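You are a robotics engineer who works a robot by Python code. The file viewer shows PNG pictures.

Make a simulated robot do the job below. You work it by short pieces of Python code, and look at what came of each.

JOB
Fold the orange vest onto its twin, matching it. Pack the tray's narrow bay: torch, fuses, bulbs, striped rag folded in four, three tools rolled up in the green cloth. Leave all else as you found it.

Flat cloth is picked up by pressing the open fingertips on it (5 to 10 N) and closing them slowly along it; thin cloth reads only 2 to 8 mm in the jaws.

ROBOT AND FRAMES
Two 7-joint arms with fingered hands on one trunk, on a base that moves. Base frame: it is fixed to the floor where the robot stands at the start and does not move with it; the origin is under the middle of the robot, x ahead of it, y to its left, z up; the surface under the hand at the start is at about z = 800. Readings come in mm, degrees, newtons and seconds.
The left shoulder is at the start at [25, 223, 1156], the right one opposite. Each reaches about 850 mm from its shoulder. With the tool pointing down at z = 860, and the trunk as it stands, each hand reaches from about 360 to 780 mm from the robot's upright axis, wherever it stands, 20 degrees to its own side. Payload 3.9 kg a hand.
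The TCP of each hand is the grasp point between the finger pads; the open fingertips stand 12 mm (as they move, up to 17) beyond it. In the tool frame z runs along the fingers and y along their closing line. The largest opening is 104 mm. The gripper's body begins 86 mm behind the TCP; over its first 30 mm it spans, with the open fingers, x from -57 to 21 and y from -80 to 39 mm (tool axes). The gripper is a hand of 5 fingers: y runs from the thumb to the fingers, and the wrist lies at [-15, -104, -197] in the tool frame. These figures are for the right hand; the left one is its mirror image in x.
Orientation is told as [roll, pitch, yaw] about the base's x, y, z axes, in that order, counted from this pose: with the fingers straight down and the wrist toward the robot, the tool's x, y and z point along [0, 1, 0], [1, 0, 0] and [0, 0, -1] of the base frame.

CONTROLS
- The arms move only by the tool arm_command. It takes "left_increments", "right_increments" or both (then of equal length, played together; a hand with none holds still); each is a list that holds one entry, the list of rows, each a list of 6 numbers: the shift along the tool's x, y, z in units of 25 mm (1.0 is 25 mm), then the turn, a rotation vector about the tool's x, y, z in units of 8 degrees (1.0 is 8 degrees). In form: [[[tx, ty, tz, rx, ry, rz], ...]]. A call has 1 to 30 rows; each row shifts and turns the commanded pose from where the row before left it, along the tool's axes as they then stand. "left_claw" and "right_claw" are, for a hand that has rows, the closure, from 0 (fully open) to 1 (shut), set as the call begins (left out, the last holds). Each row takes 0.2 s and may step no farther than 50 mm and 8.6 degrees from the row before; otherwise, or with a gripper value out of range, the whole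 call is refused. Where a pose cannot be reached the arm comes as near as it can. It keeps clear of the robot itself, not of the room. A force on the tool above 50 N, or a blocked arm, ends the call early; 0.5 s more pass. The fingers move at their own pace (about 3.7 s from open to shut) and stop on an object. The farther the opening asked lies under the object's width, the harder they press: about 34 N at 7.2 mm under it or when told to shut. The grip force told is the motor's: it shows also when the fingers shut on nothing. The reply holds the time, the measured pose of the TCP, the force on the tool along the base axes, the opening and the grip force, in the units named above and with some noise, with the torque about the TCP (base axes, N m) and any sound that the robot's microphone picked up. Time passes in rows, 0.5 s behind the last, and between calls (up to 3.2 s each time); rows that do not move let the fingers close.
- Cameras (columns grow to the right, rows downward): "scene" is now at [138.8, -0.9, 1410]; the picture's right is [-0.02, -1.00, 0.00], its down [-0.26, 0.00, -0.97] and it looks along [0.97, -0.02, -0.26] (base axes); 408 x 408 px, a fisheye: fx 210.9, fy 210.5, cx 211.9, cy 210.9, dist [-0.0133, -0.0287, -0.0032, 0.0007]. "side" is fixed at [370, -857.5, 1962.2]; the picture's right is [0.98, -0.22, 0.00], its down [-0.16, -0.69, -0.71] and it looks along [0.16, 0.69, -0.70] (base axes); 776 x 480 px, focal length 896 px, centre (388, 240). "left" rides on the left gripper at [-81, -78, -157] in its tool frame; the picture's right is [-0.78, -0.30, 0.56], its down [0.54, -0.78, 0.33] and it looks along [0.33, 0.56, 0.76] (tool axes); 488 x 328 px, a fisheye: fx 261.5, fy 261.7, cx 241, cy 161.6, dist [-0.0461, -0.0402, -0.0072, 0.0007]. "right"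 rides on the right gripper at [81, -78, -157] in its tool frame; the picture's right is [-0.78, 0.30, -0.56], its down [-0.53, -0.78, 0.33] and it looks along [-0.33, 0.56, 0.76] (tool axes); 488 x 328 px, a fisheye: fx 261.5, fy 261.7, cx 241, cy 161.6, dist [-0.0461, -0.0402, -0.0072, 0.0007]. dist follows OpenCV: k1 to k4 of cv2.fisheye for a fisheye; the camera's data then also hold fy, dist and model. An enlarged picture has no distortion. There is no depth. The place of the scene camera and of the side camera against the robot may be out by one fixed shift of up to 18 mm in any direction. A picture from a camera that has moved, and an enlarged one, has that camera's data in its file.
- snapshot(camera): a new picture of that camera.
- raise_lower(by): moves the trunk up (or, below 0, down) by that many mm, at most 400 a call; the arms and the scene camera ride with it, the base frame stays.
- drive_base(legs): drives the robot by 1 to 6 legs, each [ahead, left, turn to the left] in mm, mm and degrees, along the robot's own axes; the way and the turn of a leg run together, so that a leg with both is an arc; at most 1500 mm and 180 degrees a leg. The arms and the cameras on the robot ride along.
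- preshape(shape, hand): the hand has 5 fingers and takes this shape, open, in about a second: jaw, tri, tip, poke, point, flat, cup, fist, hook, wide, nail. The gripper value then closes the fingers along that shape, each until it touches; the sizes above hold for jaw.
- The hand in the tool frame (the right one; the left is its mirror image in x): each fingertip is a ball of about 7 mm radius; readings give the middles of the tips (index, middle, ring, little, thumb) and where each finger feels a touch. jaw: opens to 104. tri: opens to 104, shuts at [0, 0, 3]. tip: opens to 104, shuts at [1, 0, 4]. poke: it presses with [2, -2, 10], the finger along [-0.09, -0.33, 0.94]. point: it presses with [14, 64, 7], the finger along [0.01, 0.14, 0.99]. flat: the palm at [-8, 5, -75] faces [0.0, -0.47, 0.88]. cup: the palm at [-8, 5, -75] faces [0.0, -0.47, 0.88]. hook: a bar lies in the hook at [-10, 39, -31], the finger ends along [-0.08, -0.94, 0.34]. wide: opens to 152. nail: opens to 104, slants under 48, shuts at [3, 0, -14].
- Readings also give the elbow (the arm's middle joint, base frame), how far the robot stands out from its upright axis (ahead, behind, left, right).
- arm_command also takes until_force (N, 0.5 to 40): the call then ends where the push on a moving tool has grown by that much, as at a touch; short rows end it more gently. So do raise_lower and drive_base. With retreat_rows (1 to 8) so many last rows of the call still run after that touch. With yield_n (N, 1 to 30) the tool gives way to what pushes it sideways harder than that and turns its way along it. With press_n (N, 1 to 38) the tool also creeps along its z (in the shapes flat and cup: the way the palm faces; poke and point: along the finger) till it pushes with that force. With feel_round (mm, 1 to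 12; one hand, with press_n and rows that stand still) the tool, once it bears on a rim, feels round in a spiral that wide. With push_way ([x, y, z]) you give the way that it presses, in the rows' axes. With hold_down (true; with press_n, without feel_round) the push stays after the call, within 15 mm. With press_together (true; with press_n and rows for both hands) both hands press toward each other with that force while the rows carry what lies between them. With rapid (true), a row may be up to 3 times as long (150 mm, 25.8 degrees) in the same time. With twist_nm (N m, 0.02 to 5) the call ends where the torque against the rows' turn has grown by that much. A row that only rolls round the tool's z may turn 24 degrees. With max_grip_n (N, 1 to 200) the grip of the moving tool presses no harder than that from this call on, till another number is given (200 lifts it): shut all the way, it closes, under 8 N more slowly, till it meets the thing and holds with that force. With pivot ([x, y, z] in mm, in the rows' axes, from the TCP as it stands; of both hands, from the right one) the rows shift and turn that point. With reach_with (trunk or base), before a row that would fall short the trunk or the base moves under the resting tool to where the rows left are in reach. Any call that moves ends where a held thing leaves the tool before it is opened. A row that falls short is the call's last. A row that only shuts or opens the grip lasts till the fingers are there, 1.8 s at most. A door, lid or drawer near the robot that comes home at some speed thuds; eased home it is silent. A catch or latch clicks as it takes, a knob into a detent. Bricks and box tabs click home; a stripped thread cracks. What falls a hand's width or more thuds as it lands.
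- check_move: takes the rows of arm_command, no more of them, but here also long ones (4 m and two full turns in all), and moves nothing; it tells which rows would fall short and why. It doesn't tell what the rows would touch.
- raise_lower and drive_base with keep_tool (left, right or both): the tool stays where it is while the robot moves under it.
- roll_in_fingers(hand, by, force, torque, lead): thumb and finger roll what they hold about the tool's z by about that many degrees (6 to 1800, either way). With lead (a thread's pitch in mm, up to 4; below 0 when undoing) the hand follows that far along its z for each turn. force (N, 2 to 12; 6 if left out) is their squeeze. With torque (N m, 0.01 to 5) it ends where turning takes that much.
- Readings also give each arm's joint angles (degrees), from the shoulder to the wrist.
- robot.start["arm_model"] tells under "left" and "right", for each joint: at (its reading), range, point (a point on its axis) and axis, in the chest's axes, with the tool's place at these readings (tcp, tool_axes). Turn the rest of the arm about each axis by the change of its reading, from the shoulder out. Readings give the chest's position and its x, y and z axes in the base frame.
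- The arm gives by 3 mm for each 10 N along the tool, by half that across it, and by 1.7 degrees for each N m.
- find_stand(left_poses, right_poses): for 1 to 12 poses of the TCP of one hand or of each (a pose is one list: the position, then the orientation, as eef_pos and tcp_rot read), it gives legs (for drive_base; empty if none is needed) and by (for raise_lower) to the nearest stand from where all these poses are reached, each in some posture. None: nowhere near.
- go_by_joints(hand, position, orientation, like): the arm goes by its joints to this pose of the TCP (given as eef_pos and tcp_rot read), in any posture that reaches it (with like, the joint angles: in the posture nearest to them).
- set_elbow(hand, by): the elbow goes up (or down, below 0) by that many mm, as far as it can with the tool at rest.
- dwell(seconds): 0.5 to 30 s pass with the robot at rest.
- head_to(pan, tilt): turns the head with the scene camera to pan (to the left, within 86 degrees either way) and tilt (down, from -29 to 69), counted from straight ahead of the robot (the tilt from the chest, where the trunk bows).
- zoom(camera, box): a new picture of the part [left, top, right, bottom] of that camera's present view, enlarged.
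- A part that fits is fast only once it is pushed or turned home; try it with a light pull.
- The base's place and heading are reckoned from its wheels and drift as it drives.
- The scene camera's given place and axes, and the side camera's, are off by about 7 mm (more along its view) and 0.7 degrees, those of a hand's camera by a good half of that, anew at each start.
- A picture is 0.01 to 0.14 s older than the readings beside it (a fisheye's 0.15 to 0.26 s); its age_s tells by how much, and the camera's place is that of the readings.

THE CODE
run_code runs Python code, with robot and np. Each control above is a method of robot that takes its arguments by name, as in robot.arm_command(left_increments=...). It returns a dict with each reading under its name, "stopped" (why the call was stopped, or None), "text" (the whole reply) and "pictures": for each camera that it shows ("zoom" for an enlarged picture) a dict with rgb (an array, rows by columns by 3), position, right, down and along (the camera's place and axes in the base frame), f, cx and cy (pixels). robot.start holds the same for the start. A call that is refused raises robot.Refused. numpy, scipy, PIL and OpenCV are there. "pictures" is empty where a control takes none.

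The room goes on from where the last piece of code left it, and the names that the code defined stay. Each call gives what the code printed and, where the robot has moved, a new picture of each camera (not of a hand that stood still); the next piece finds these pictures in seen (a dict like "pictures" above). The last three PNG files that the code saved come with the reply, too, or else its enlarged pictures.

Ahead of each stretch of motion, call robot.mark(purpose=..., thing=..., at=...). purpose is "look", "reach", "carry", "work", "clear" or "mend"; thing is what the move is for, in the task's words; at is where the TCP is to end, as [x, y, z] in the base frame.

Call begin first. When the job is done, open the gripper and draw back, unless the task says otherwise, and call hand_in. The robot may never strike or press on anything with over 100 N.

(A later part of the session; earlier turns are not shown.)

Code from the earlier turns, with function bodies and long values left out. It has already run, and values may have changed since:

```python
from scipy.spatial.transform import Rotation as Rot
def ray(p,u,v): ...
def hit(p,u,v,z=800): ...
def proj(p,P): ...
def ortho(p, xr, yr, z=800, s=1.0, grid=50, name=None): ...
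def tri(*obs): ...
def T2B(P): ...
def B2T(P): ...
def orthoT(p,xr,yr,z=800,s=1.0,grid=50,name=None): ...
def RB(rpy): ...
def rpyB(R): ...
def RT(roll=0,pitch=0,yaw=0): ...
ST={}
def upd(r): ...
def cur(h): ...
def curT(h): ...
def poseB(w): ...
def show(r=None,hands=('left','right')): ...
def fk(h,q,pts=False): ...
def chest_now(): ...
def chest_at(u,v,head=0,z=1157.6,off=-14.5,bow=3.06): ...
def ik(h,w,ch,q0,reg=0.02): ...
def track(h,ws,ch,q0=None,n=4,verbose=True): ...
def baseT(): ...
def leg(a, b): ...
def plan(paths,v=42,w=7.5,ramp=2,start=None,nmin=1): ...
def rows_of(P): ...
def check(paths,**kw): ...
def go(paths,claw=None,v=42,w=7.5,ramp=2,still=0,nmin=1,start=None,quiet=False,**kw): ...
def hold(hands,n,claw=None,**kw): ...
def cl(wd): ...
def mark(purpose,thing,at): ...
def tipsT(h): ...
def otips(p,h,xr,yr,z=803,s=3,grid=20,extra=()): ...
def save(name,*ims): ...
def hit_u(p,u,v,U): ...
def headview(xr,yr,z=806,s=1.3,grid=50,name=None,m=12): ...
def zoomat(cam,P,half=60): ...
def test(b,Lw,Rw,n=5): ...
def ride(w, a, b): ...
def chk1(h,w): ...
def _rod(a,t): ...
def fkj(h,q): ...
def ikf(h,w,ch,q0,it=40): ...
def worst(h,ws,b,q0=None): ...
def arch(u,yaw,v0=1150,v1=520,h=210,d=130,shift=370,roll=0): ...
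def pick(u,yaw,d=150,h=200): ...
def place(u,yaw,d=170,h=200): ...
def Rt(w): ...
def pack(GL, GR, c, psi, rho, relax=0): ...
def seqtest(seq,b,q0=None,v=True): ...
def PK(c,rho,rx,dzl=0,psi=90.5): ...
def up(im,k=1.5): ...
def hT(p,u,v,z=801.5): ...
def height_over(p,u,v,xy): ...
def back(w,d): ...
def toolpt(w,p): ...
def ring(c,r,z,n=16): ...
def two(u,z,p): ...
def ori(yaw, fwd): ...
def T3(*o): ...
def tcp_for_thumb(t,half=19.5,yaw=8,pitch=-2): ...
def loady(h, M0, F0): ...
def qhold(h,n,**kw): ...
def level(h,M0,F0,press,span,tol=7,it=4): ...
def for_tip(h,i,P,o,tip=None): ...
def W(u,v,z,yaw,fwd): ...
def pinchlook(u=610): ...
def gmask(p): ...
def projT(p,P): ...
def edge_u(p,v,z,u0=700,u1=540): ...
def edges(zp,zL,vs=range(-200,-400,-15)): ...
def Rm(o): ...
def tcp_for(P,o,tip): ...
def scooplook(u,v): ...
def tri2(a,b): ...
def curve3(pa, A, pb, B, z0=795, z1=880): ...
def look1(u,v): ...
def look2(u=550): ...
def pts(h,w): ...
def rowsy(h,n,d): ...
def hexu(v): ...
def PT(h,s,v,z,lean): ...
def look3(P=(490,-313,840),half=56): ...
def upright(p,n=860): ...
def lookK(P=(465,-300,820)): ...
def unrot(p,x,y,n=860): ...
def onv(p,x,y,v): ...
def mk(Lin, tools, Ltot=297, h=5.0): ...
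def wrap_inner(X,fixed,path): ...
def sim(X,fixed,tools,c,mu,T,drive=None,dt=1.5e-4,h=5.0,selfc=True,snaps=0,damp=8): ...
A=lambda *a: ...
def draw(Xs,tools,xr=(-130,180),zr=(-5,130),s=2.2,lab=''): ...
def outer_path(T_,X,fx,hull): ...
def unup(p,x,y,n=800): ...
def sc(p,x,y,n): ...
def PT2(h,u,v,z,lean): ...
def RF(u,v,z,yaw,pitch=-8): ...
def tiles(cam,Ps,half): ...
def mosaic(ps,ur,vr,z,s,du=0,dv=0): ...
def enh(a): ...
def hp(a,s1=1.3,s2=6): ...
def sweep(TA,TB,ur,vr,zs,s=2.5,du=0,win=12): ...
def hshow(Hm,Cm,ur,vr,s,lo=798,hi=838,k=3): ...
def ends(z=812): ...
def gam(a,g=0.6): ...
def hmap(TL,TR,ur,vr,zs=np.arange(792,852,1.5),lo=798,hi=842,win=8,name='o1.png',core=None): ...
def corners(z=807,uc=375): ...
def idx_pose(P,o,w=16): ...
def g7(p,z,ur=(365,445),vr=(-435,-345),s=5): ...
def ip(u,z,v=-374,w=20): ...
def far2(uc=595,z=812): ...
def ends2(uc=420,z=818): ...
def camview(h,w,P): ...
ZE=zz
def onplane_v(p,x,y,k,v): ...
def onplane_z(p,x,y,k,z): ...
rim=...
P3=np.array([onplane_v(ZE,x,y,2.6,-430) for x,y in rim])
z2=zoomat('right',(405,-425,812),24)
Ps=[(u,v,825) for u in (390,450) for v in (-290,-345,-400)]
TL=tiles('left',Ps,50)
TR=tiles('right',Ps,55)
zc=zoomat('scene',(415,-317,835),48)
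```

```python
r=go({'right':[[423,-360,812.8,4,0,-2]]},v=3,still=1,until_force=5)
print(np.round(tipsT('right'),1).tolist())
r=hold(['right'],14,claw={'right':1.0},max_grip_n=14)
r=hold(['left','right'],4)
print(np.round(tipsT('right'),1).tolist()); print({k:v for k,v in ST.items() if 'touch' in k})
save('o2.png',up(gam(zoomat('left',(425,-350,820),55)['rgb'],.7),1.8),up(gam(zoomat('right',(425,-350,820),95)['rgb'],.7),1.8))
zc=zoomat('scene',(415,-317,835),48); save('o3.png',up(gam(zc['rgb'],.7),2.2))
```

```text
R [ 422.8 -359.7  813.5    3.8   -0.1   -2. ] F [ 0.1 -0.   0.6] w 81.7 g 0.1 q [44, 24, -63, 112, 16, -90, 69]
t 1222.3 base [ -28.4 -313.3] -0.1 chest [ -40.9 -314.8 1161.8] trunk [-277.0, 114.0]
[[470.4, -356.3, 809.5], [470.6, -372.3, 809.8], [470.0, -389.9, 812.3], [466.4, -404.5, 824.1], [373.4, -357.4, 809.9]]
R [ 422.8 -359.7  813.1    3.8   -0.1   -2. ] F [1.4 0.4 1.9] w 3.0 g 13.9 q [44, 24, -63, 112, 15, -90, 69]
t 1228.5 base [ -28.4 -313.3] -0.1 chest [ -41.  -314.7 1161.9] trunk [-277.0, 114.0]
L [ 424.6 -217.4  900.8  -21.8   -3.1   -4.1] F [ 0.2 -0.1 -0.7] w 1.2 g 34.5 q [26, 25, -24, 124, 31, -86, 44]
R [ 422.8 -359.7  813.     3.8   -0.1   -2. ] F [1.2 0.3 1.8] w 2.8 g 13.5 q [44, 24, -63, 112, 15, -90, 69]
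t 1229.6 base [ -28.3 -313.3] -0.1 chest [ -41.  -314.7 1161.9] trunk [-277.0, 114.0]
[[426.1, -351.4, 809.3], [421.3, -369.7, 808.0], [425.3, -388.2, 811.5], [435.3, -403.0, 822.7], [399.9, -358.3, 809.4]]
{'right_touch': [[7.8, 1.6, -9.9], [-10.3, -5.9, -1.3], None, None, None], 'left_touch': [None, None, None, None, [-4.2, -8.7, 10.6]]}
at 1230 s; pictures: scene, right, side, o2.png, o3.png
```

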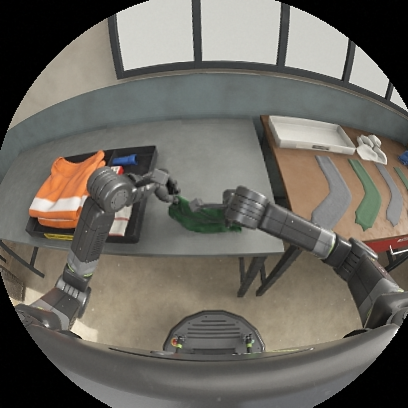

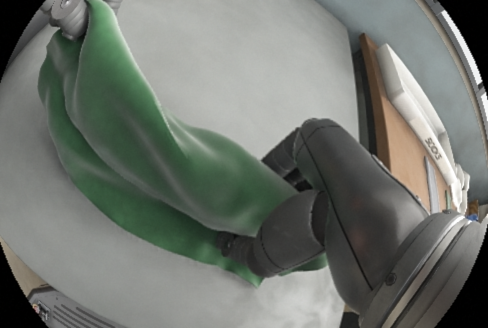

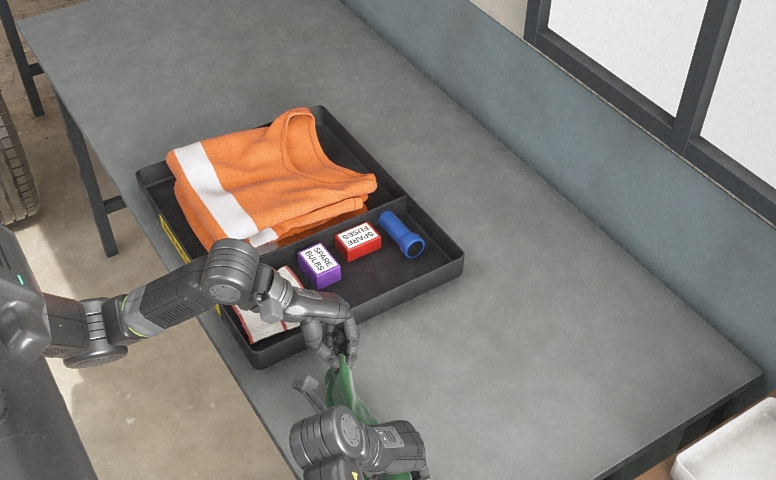

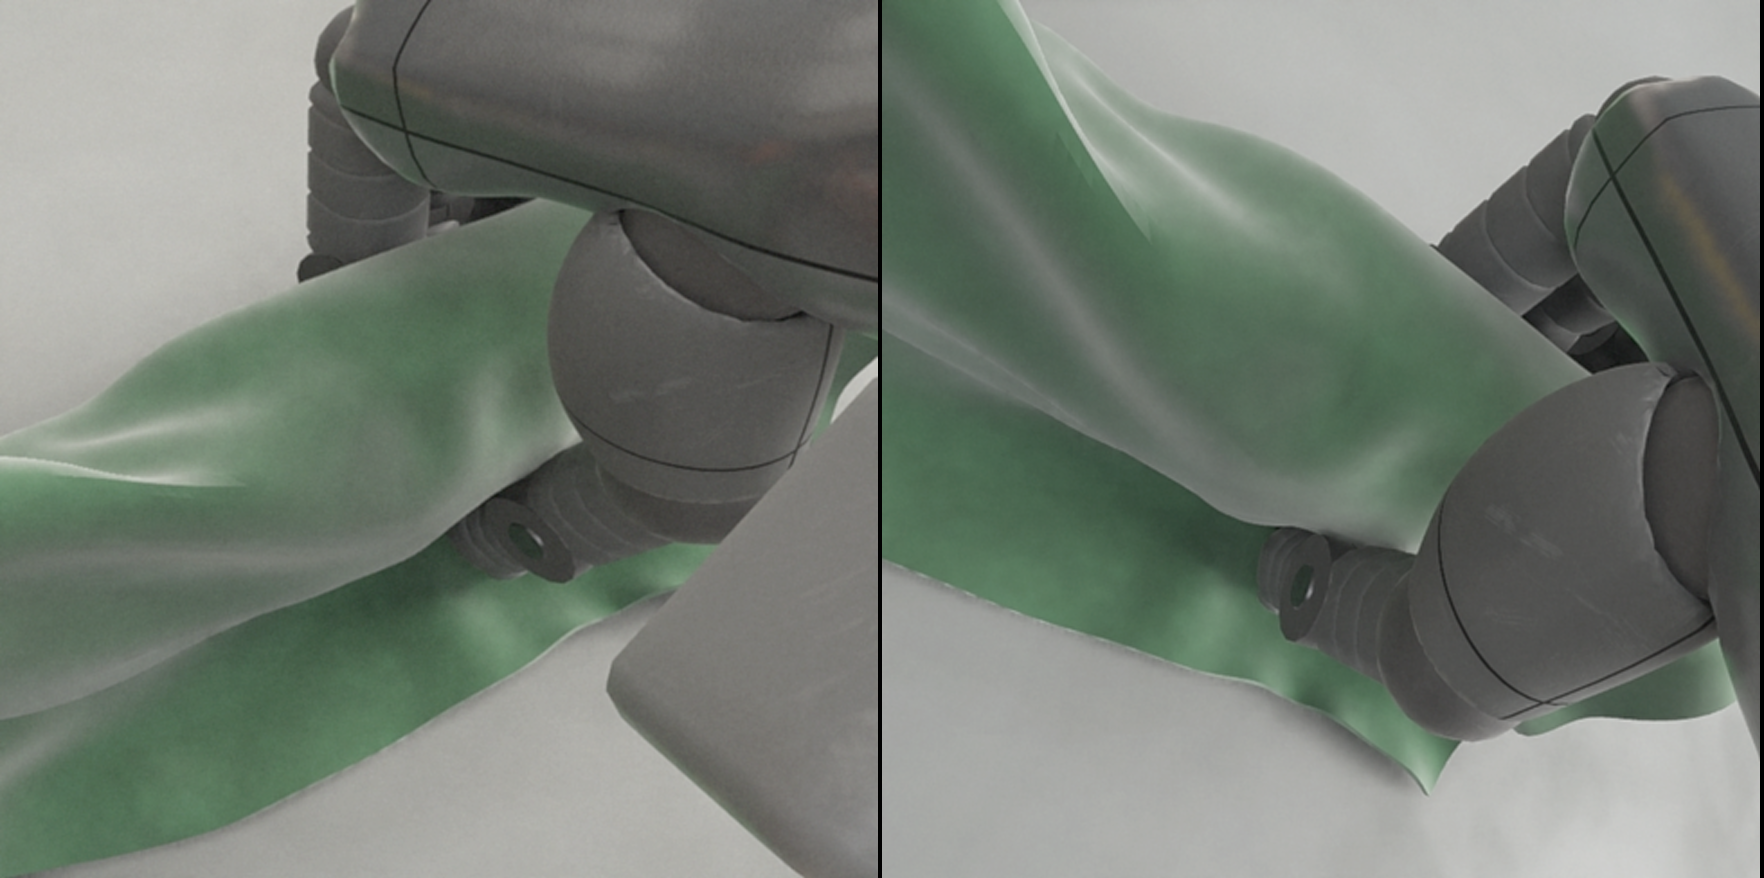

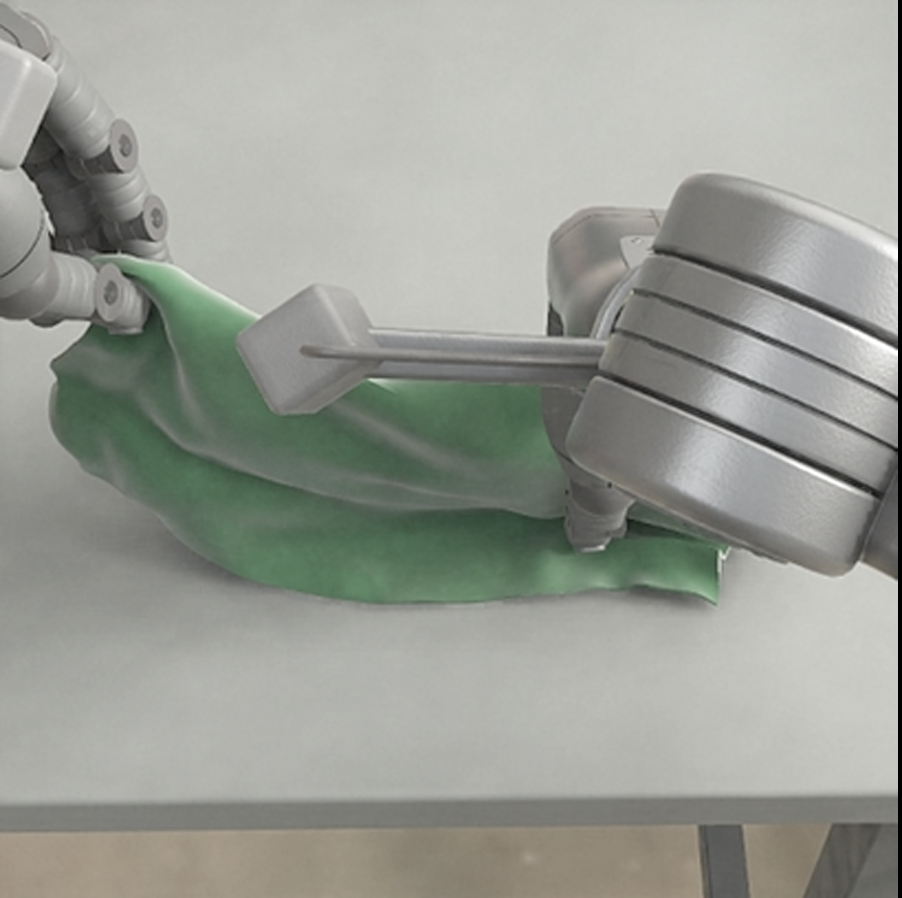

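```python
mark('carry','rolled-up tools',(423,-360,848))
r=go({'right':[[423,-360,846,4,0,-2]],'left':[[425,-215,908,-22,-3,-4]]},v=6,still=5)
print(np.round(tipsT('right'),1).tolist()); print({k:v for k,v in ST.items() if 'touch' in k})
save('o2.png',up(gam(zoomat('left',(425,-350,850),60)['rgb'],.7),1.8),up(gam(zoomat('right',(425,-330,855),125)['rgb'],.7),1.8))
zc=zoomat('scene',(415,-317,855),48); save('o3.png',up(gam(zc['rgb'],.7),2.2))
```

```text
R [ 422.9 -360.1  845.6    4.3    0.5   -2.1] F [ 0.4  0.1 -2.2] w 3.2 g 14.3 q [47, 24, -61, 115, 19, -95, 68]
L [ 425.1 -215.   907.8  -22.3   -3.    -4. ] F [-0.2  0.2 -0.4] w 1.2 g 33.9 q [27, 25, -23, 124, 32, -86, 44]
t 1232.3 base [ -28.3 -313.3] -0.1 chest [ -40.6 -314.7 1161.8] trunk [-277.0, 114.0]
[[425.5, -354.7, 842.6], [421.2, -370.0, 842.0], [425.0, -386.7, 844.8], [435.4, -403.6, 854.8], [399.5, -360.5, 843.5]]
{'right_touch': [[5.9, 2.1, -9.9], None, None, None, None], 'left_touch': [None, None, None, None, [-4.2, -8.7, 10.6]]}
at 1232 s; pictures: scene, right, left, side, o2.png, o3.png
```

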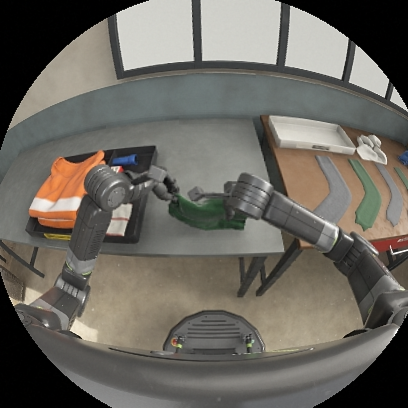

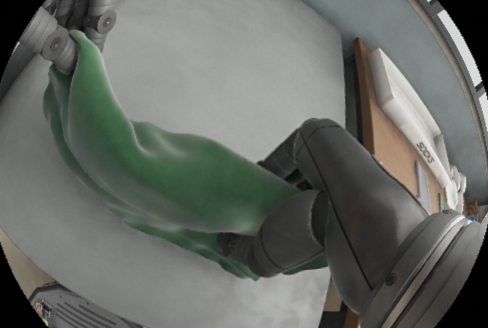

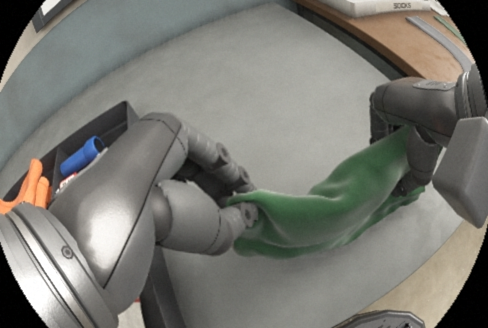

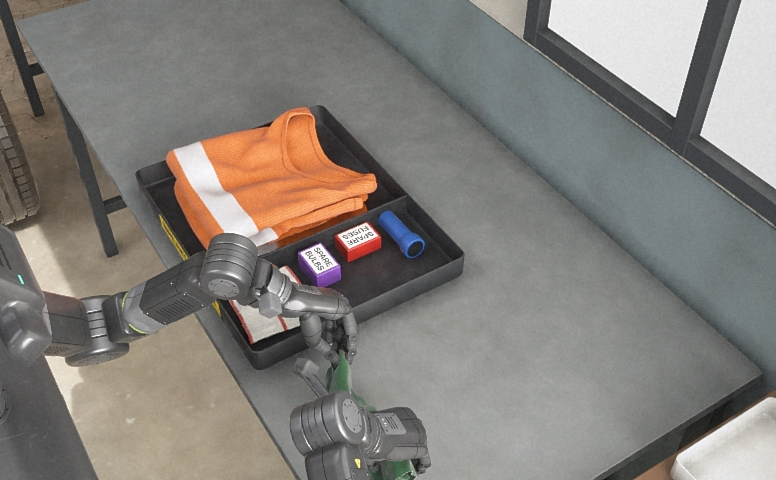

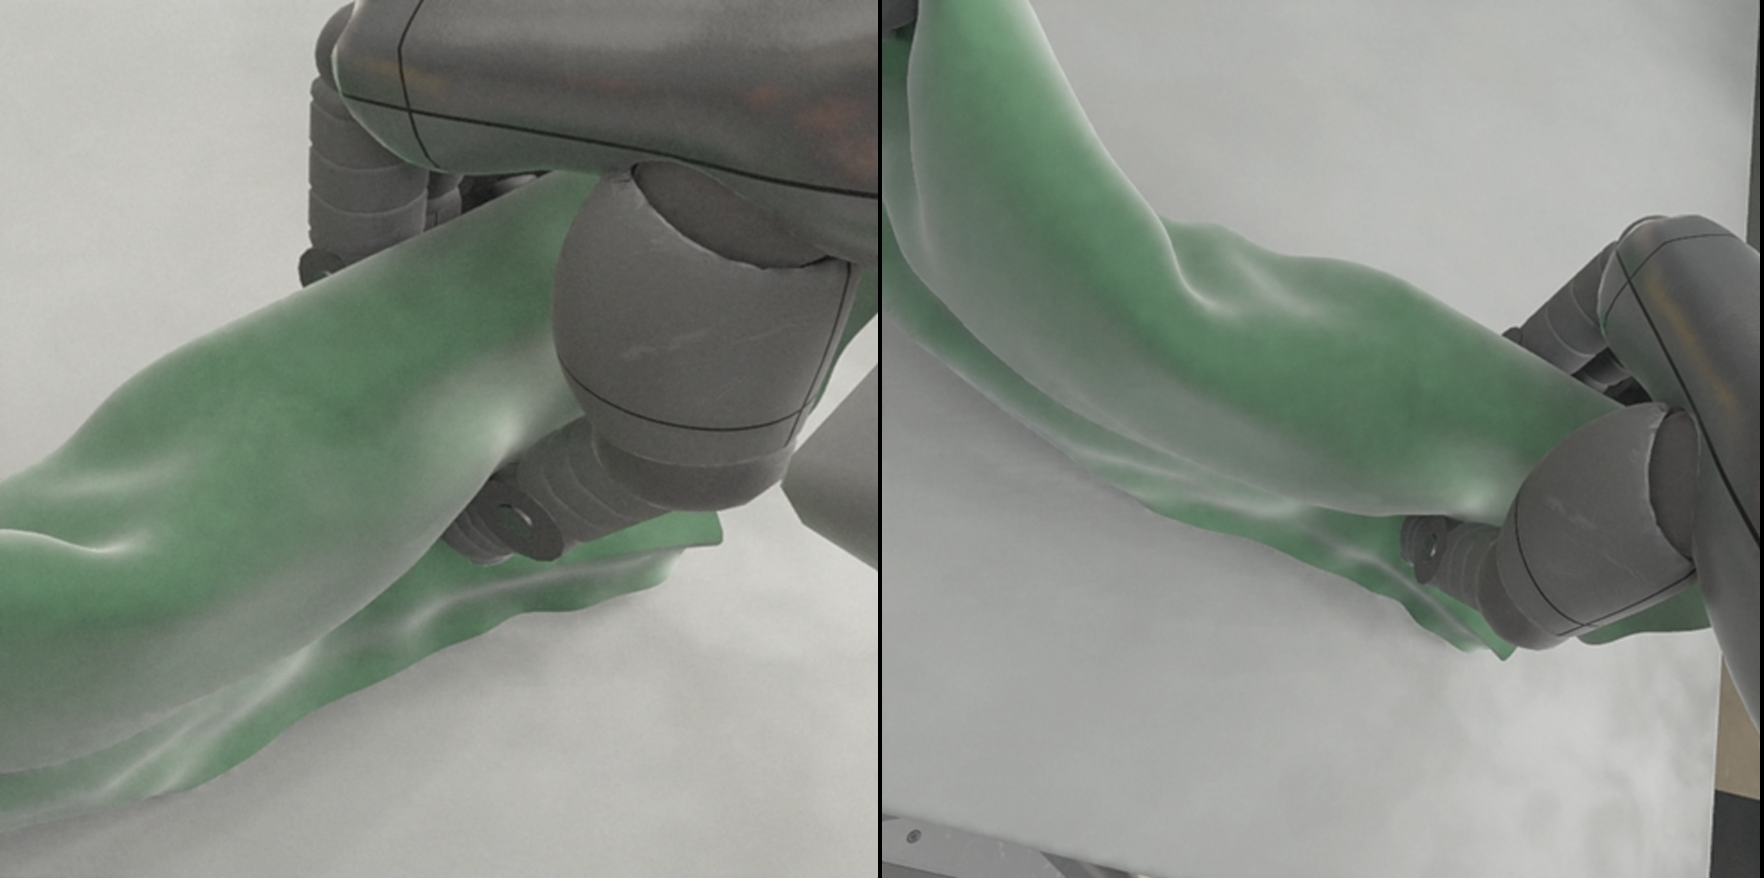

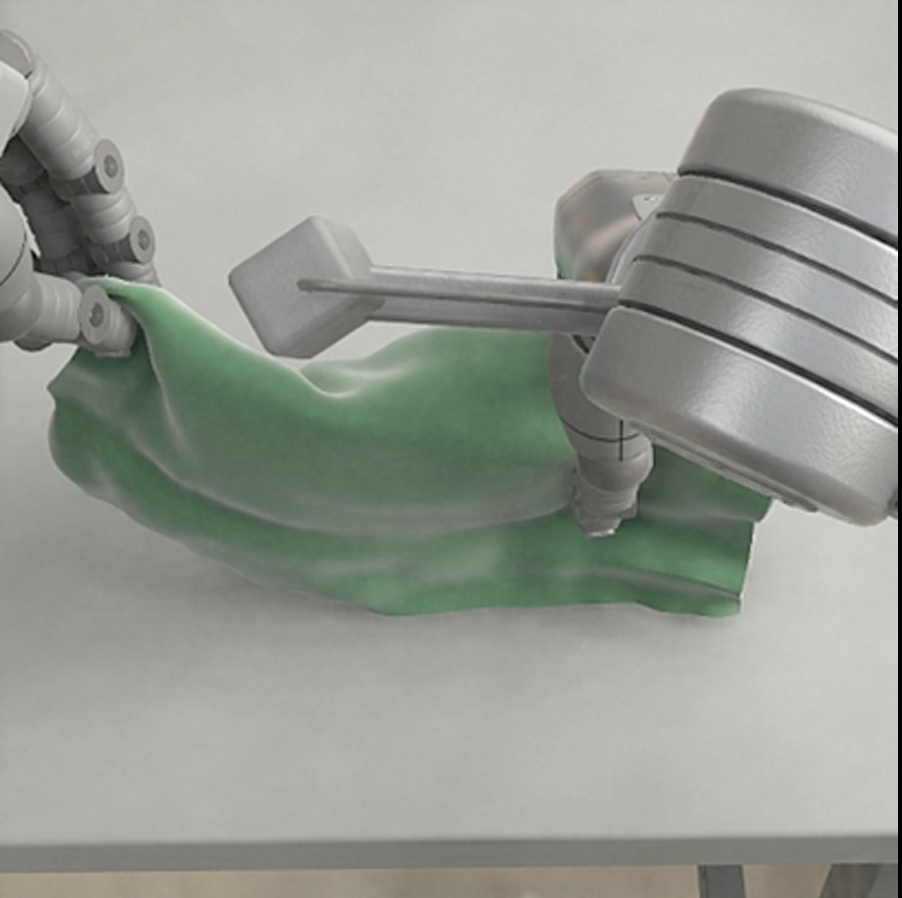

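```python
def pair(u,v,z,turn,pit=0,dz=62,lag=0,lean=-22,dy=2,sep=145):
    c,s=np.cos(np.radians(turn)),np.sin(np.radians(turn))
    y=dy+28*np.sin(np.radians(pit))
    wr=[u,v,z,4,pit,turn-2]
    Rl=Rot.from_euler('z',turn,degrees=True)*Rot.from_euler('z',-lag,degrees=True)*Rot.from_euler('xyz',[lean,-3,-4],degrees=True)
    wl=[u+c*y-s*sep,v+s*y+c*sep,z+dz]+list(Rl.as_euler('xyz',degrees=True))
    return [round(float(x),1) for x in wl],[round(float(x),1) for x in wr]
def afterbase(w,b0,b1):
    d=np.array(w[:2])-b0[:2]; a=np.radians(b1[2]-b0[2]); c,s=np.cos(a),np.sin(a)
    return [b1[0]+c*d[0]-s*d[1],b1[1]+s*d[0]+c*d[1],w[2],w[3],w[4],w[5]+b1[2]-b0[2]]
b0=np.array(baseT())
for b1 in ([100,-280,30],[110,-310,40],[120,-330,50]):
    print('BASE',b1); ch=chest_at(*b1,z=1162)
    l0,r0=pair(423,-360,905,0); l0=afterbase(l0,b0,b1); r0=afterbase(r0,b0,b1)
    Pp=[pair(590,-50,905,65,0,lag=12),pair(624,-15,900,90,5,lag=25),pair(624,-30,865,90,12,lag=25),pair(624,-42,826,90,20,lag=25,dz=55)]
    track('left',[np.round(l0)]+[p[0] for p in Pp],ch); track('right',[np.round(r0)]+[p[1] for p in Pp],ch)
for p in Pp: print(pts('left',p[0]),pts('right',p[1]))
```

```text
BASE [100, -280, 30]
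l [443.  32. 967. -22.  -3.  26.] err 0 0 [ 36  24 -22 126  37 -96  47] elbow [104. 124. 918.] wrist [ 302.   61. 1139.]
l [459.4  13.1 967.  -22.   -3.   49. ] err 0 0 [  39   15  -33  128   12 -109   67] elbow [147.  88. 911.] wrist [ 319.  -15. 1139.]
l [479.  -10.6 962.  -22.   -3.   61. ] err 0 0 [  58   21  -59  123   19 -112  102] elbow [184. 144. 991.] wrist [ 347.  -67. 1134.]
l [479.  -22.2 927.  -22.   -3.   61. ] err 0 0 [  55   21  -63  122   15 -109  104] elbow [176. 138. 974.] wrist [ 347.  -79. 1099.]
l [479.  -30.4 881.  -22.   -3.   61. ] err 0 0 [  50   22  -67  119    9 -104  106] elbow [161. 131. 956.] wrist [ 347.  -87. 1053.]
r [514. -94. 905.   4.   0.  28.] err 0 0 [  53   22  -57  118   24 -103   67] elbow [ 498. -434.  968.] wrist [ 435. -168. 1101.]
r [590. -50. 905.   4.   0.  63.] err 0 0 [ 59  25 -53  94  50 -75  21] elbow [ 520. -439. 1002.] wrist [ 568. -156. 1101.]
r [624. -15. 900.   4.   5.  88.] err 0 0 [ 68  14 -53  65  68 -76 -19] elbow [ 523. -370. 1037.] wrist [ 650. -103. 1104.]
r [624. -30. 865.   4.  12.  88.] err 0 0 [ 68  13 -56  61  67 -78 -19] elbow [ 520. -362. 1035.] wrist [ 651.  -93. 1078.]
r [624. -42. 826.   4.  20.  88.] err 0 0 [ 68   9 -59  53  65 -80 -21] elbow [ 512. -343. 1034.] wrist [ 652.  -74. 1046.]
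BASE [110, -310, 40]
l [393.  57. 967. -22.  -3.  36.] err 0 0 [ 36  24 -22 126  37 -96  47] elbow [ 43.  89. 918.] wrist [ 250.   61. 1139.]
l [459.4  13.1 967.  -22.   -3.   49. ] err 0 0 [  42   11  -35  120   15 -102   62] elbow [120.  54. 920.] wrist [ 319.  -15. 1139.]
l [479.  -10.6 962.  -22.   -3.   61. ] err 0 0 [  43    4  -42  116    2 -109   72] elbow [152.  25. 921.] wrist [ 347.  -67. 1134.]
l [479.  -22.2 927.  -22.   -3.   61. ] err 0 0 [  39    5  -46  116   -1 -104   75] elbow [135.  17. 905.] wrist [ 347.  -79. 1099.]
l [479.  -30.4 881.  -22.   -3.   61. ] err 0 0 [ 34   6 -49 114  -4 -98  77] elbow [111.   8. 888.] wrist [ 347.  -87. 1053.]
r [485. -55. 905.   4.   0.  38.] err 0 0 [  53   22  -57  118   24 -103   67] elbow [ 529. -392.  968.] wrist [ 420. -142. 1101.]
r [590. -50. 905.   4.   0.  63.] err 0 0 [ 56  33 -50 101  47 -77  29] elbow [ 559. -442. 1000.] wrist [ 568. -156. 1101.]
r [624. -15. 900.   4.   5.  88.] err 0 0 [ 65  24 -50  74  67 -76 -11] elbow [ 562. -383. 1028.] wrist [ 650. -103. 1104.]
r [624. -30. 865.   4.  12.  88.] err 0 0 [ 65  23 -53  71  65 -78 -11] elbow [ 558. -376. 1025.] wrist [ 651.  -93. 1078.]
r [624. -42. 826.   4.  20.  88.] err 0 0 [ 65  20 -57  63  64 -81 -13] elbow [ 551. -359. 1022.] wrist [ 652.  -74. 1046.]
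BASE [120, -330, 50]
l [335.  81. 967. -22.  -3.  46.] err 0 0 [ 36  24 -22 126  37 -96  47] elbow [-15.  51. 918.] wrist [ 193.   60. 1139.]
l [459.4  13.1 967.  -22.   -3.   49. ] err 0 0 [ 46   5 -39 112  19 -97  57] elbow [102.  21. 930.] wrist [ 319.  -15. 1139.]
l [479.  -10.6 962.  -22.   -3.   61. ] err 0 0 [  46   -1  -45  110    5 -103   68] elbow [132.  -6. 930.] wrist [ 347.  -67. 1134.]
l [479.  -22.2 927.  -22.   -3.   61. ] err 0 0 [ 41   0 -48 110   2 -99  70] elbow [116. -16. 913.] wrist [ 347.  -79. 1099.]
l [479.  -30.4 881.  -22.   -3.   61. ] err 0 0 [ 37   1 -51 108  -1 -92  73] elbow [ 95. -26. 895.] wrist [ 347.  -87. 1053.]
r [445. -14. 905.   4.   0.  48.] err 0 0 [  53   22  -57  118   24 -103   67] elbow [ 546. -338.  968.] wrist [ 396. -111. 1101.]
r [590. -50. 905.   4.   0.  63.] err 0 0 [ 51  43 -45 108  46 -78  36] elbow [ 596. -442. 1004.] wrist [ 568. -156. 1101.]
r [624. -15. 900.   4.   5.  88.] err 0 0 [ 60  36 -46  84  66 -76  -3] elbow [ 598. -390. 1023.] wrist [ 650. -103. 1104.]
r [624. -30. 865.   4.  12.  88.] err 0 0 [ 60  35 -49  81  65 -79  -4] elbow [ 595. -384. 1019.] wrist [ 651.  -93. 1078.]
r [624. -42. 826.   4.  20.  88.] err 0 0 [ 60  32 -53  74  64 -81  -5] elbow [ 588. -369. 1014.] wrist [ 652.  -74. 1046.]
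{'cam': [415, -63, 1139], 'wrist': [319, -15, 1138], 'thumb': [400, -19, 1024], 'knuck': [470, 52, 1038], 'little': [429, 83, 1006]} {'cam': [492, -88, 1067], 'wrist': [568, -156, 1100], 'thumb': [567, -106, 970], 'knuck': [604, -12, 976], 'little': [654, -43, 961]}
{'cam': [451, -95, 1134], 'wrist': [347, -67, 1133], 'thumb': [427, -54, 1019], 'knuck': [482, 29, 1033], 'little': [435, 52, 1001]} {'cam': [552, -76, 1068], 'wrist': [650, -103, 1104], 'thumb': [627, -69, 970], 'knuck': [621, 31, 967], 'little': [679, 23, 953]}
{'cam': [451, -106, 1099], 'wrist': [347, -79, 1098], 'thumb': [427, -66, 984], 'knuck': [482, 18, 998], 'little': [435, 40, 966]} {'cam': [553, -70, 1040], 'wrist': [651, -92, 1078], 'thumb': [627, -75, 941], 'knuck': [621, 24, 926], 'little': [680, 14, 913]}
{'cam': [451, -114, 1053], 'wrist': [347, -87, 1052], 'thumb': [427, -74, 938], 'knuck': [482, 10, 952], 'little': [435, 32, 920]} {'cam': [554, -57, 1005], 'wrist': [652, -74, 1045], 'thumb': [627, -76, 907], 'knuck': [621, 20, 879], 'little': [680, 8, 867]}
at 1232 s; pictures: none, as the robot has not moved
```

```python
mark('carry','rolled-up tools',(624,-40,826))
wl,wr=pair(432,-364,905,8)
r=go({'left':[wl],'right':[wr]},v=10,w=2.5,still=3)
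print(r['stopped'])
if not r['stopped'] and ST['right_force'][2]<-1.2 if 'right_force' in ST else True:
    pass
print([k for k in ST if 'force' in k])
save('o2.png',up(gam(zoomat('left',(430,-350,905),60)['rgb'],.7),1.8),up(gam(zoomat('right',(425,-330,910),125)['rgb'],.7),1.8))
zc=zoomat('scene',(420,-317,905),52); save('o3.png',up(gam(zc['rgb'],.7),2.2))
```

```text
L [ 414.  -219.8  967.2  -22.    -2.7    3.6] F [-0.  -0.4 -0.5] w 1.2 g 34.4 q [35, 21, -24, 130, 28, -102, 54]
R [ 431.2 -364.3  904.9    3.8    0.     6.1] F [ 0.6  0.1 -1.9] w 3.2 g 14.1 q [53, 26, -56, 117, 29, -96, 60]
t 1235.4 base [ -28.3 -313.3] -0.1 chest [ -40.5 -314.9 1162.5] trunk [-277.0, 114.0]
None
['left_wrist_force', 'left_grip_force', 'right_wrist_force', 'right_grip_force', 'left_mean force', 'right_mean force']
at 1235 s; pictures: scene, right, left, side, o2.png, o3.png
```

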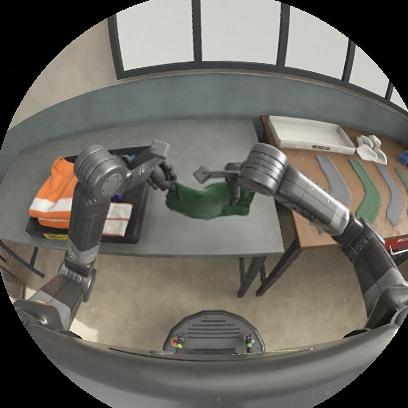

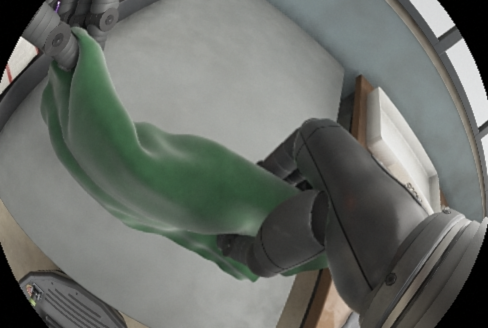

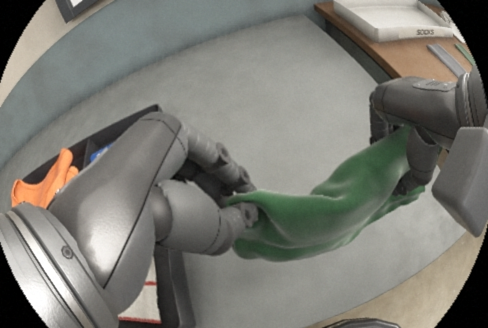

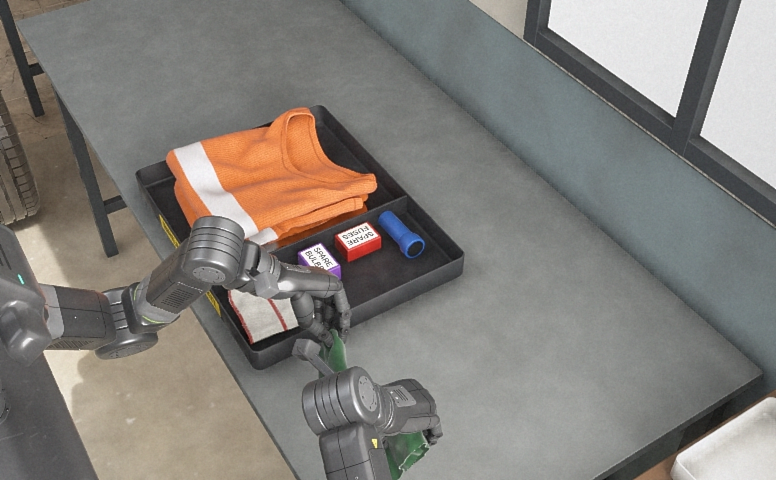

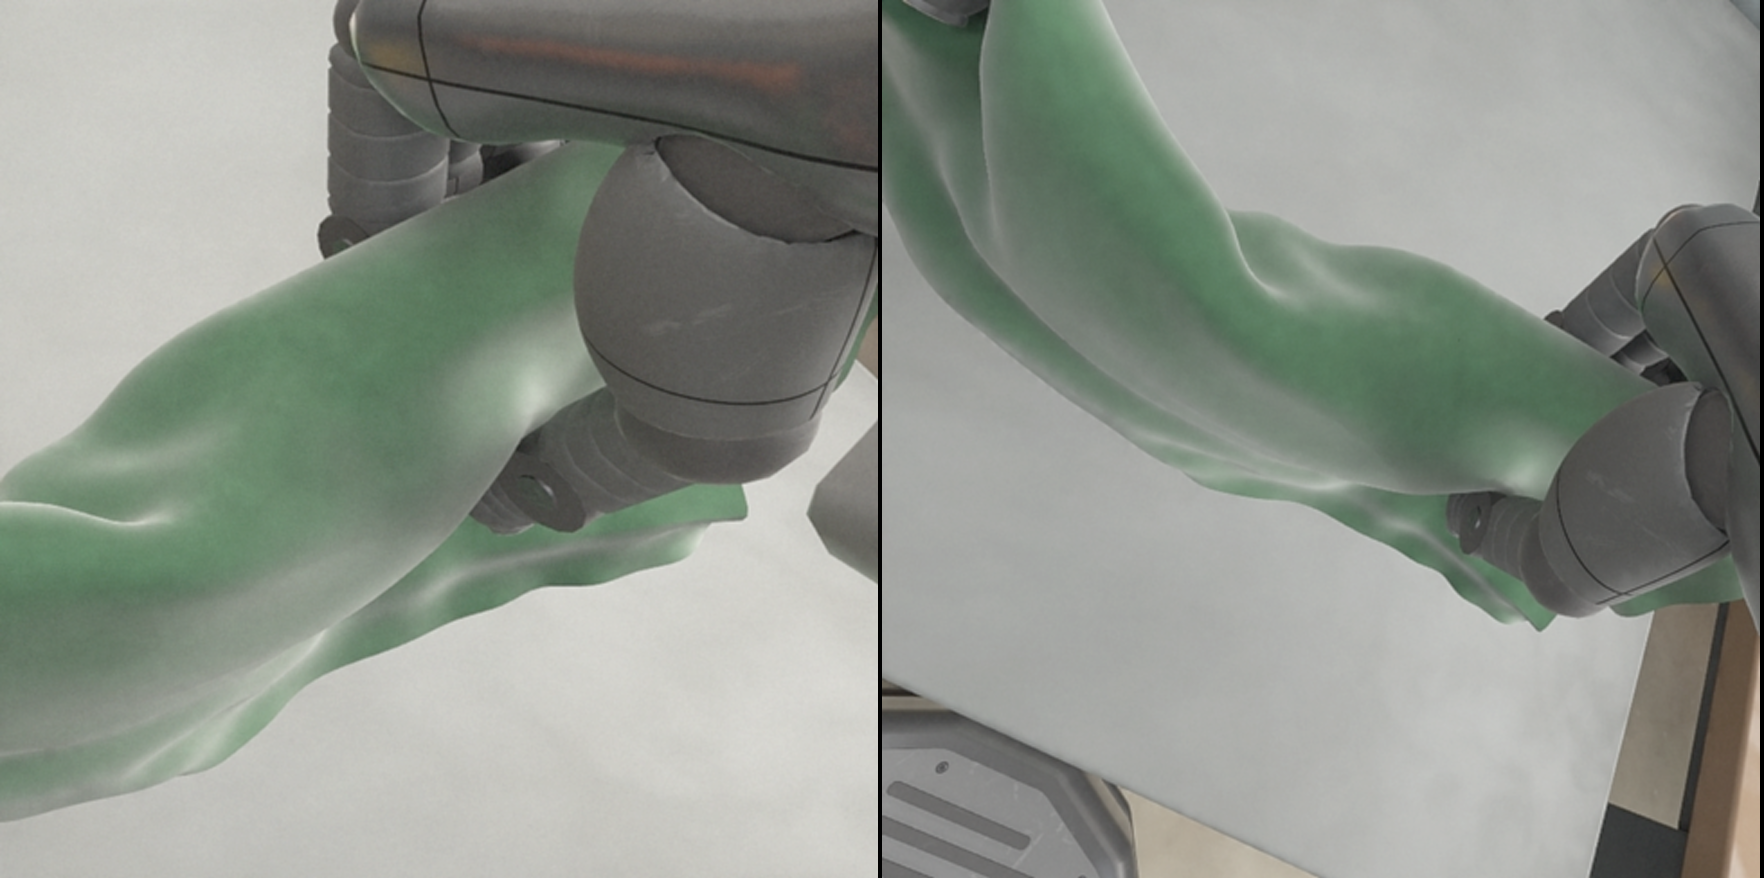

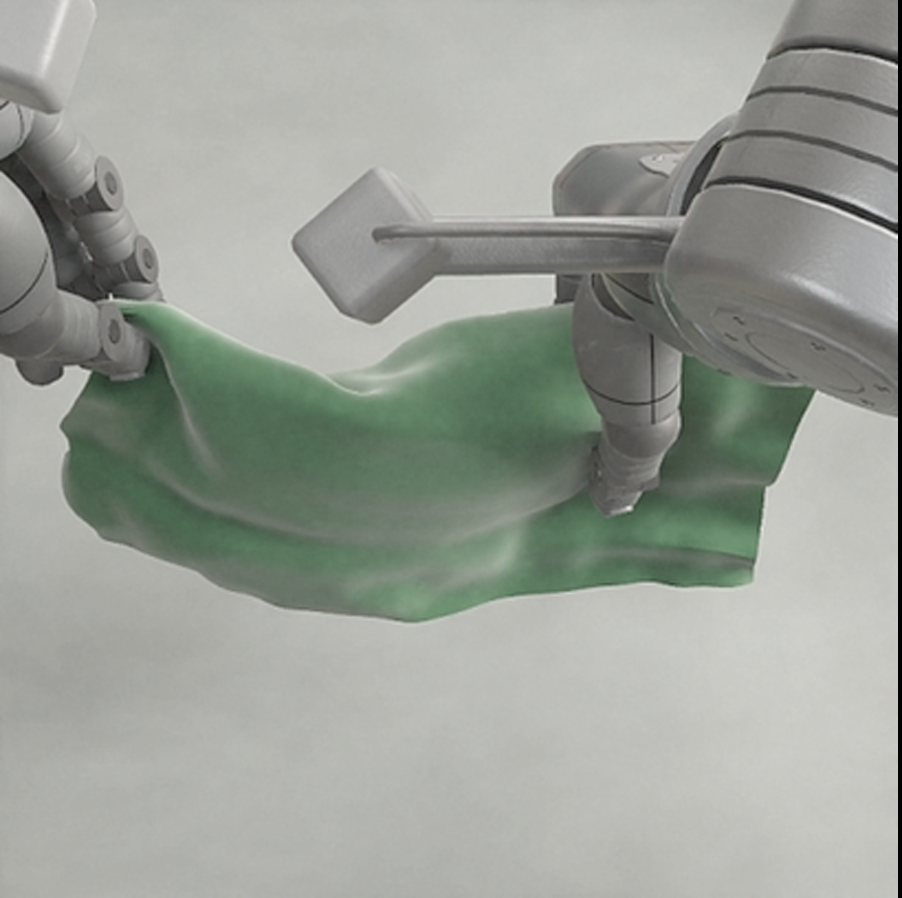

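```python
r=upd(robot.drive_base(legs=[leg(baseT(),(105,-300,40))])); show(r); print(r['stopped'])
pR=curT('right'); pL=curT('left'); mid=(pR[:3]+pL[:3])/2
zc=zoomat('scene',mid-[0,0,30],75); zs=zoomat('side',(520,-20,860),105); save('o3.png',up(gam(zc['rgb'],.7),1.8),up(gam(zs['rgb'],.7),1.5))
```

```text
L [383.5  54.1 967.7 -22.   -2.8  43.8] F [ 0.2 -0.4  0. ] w 1.2 g 34.4 q [35, 21, -24, 131, 28, -102, 54]
R [489.2 -45.  905.2   3.8  -0.1  46.3] F [-0.1  0.3 -2.4] w 3.2 g 14.1 q [53, 26, -56, 118, 29, -96, 60]
t 1244.6 base [ 107.5 -299. ] 40.2 chest [  97.3 -311.2 1162.5] trunk [-277.0, 114.0]
None
at 1245 s; pictures: scene, right, left, side, o3.png
```

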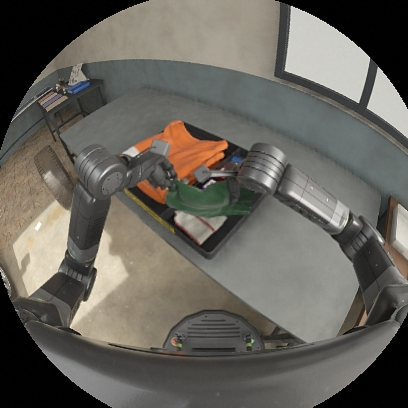

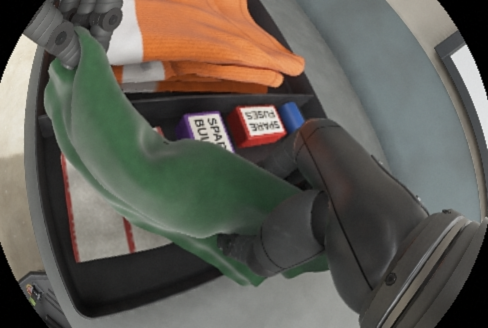

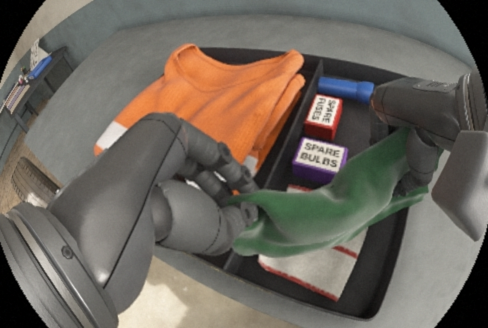

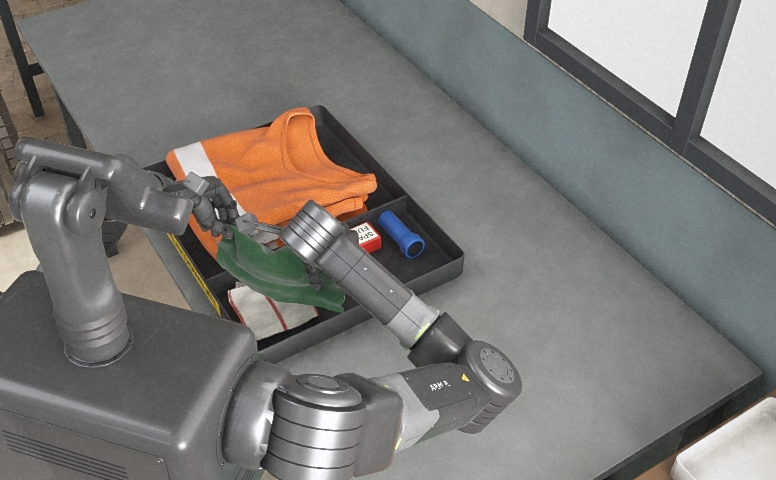

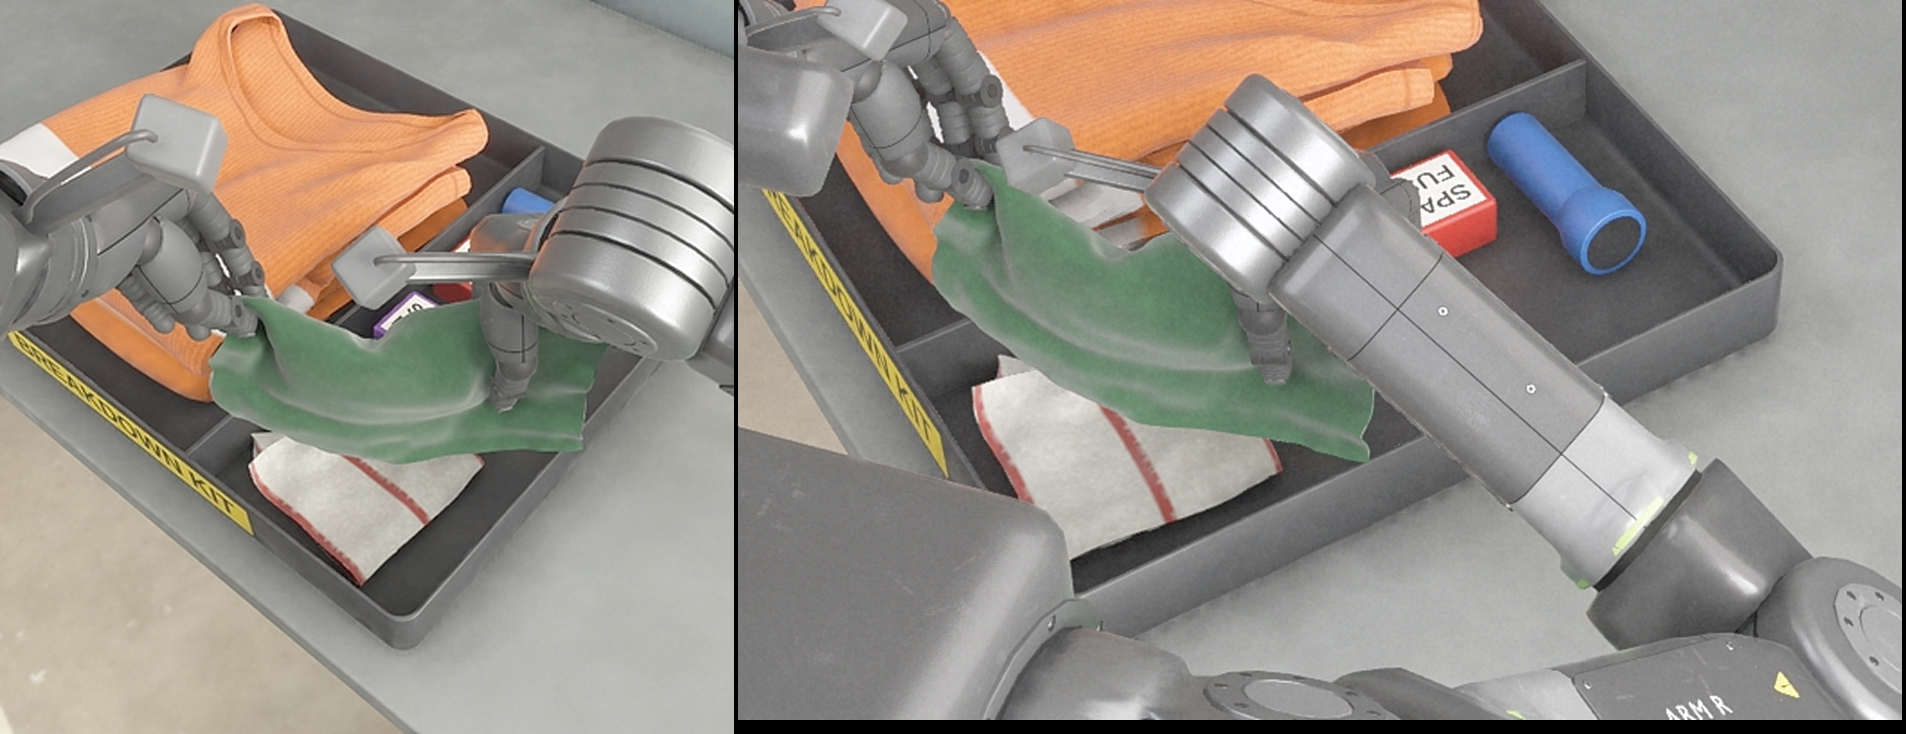

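```python
pl=zoomat('left',(560,0,840),150); ps=zoomat('scene',(540,0,840),85)
save('o1.png',orthoT(pl,(330,770),(-120,130),z=849,s=2.2,grid=20),orthoT(ps,(330,770),(-120,130),z=849,s=2.2,grid=20),orthoT(zoomat('right',(450,0,840),160),(330,770),(-120,130),z=849,s=2.2,grid=20))
```

```text
at 1245 s; pictures: o1.png
```

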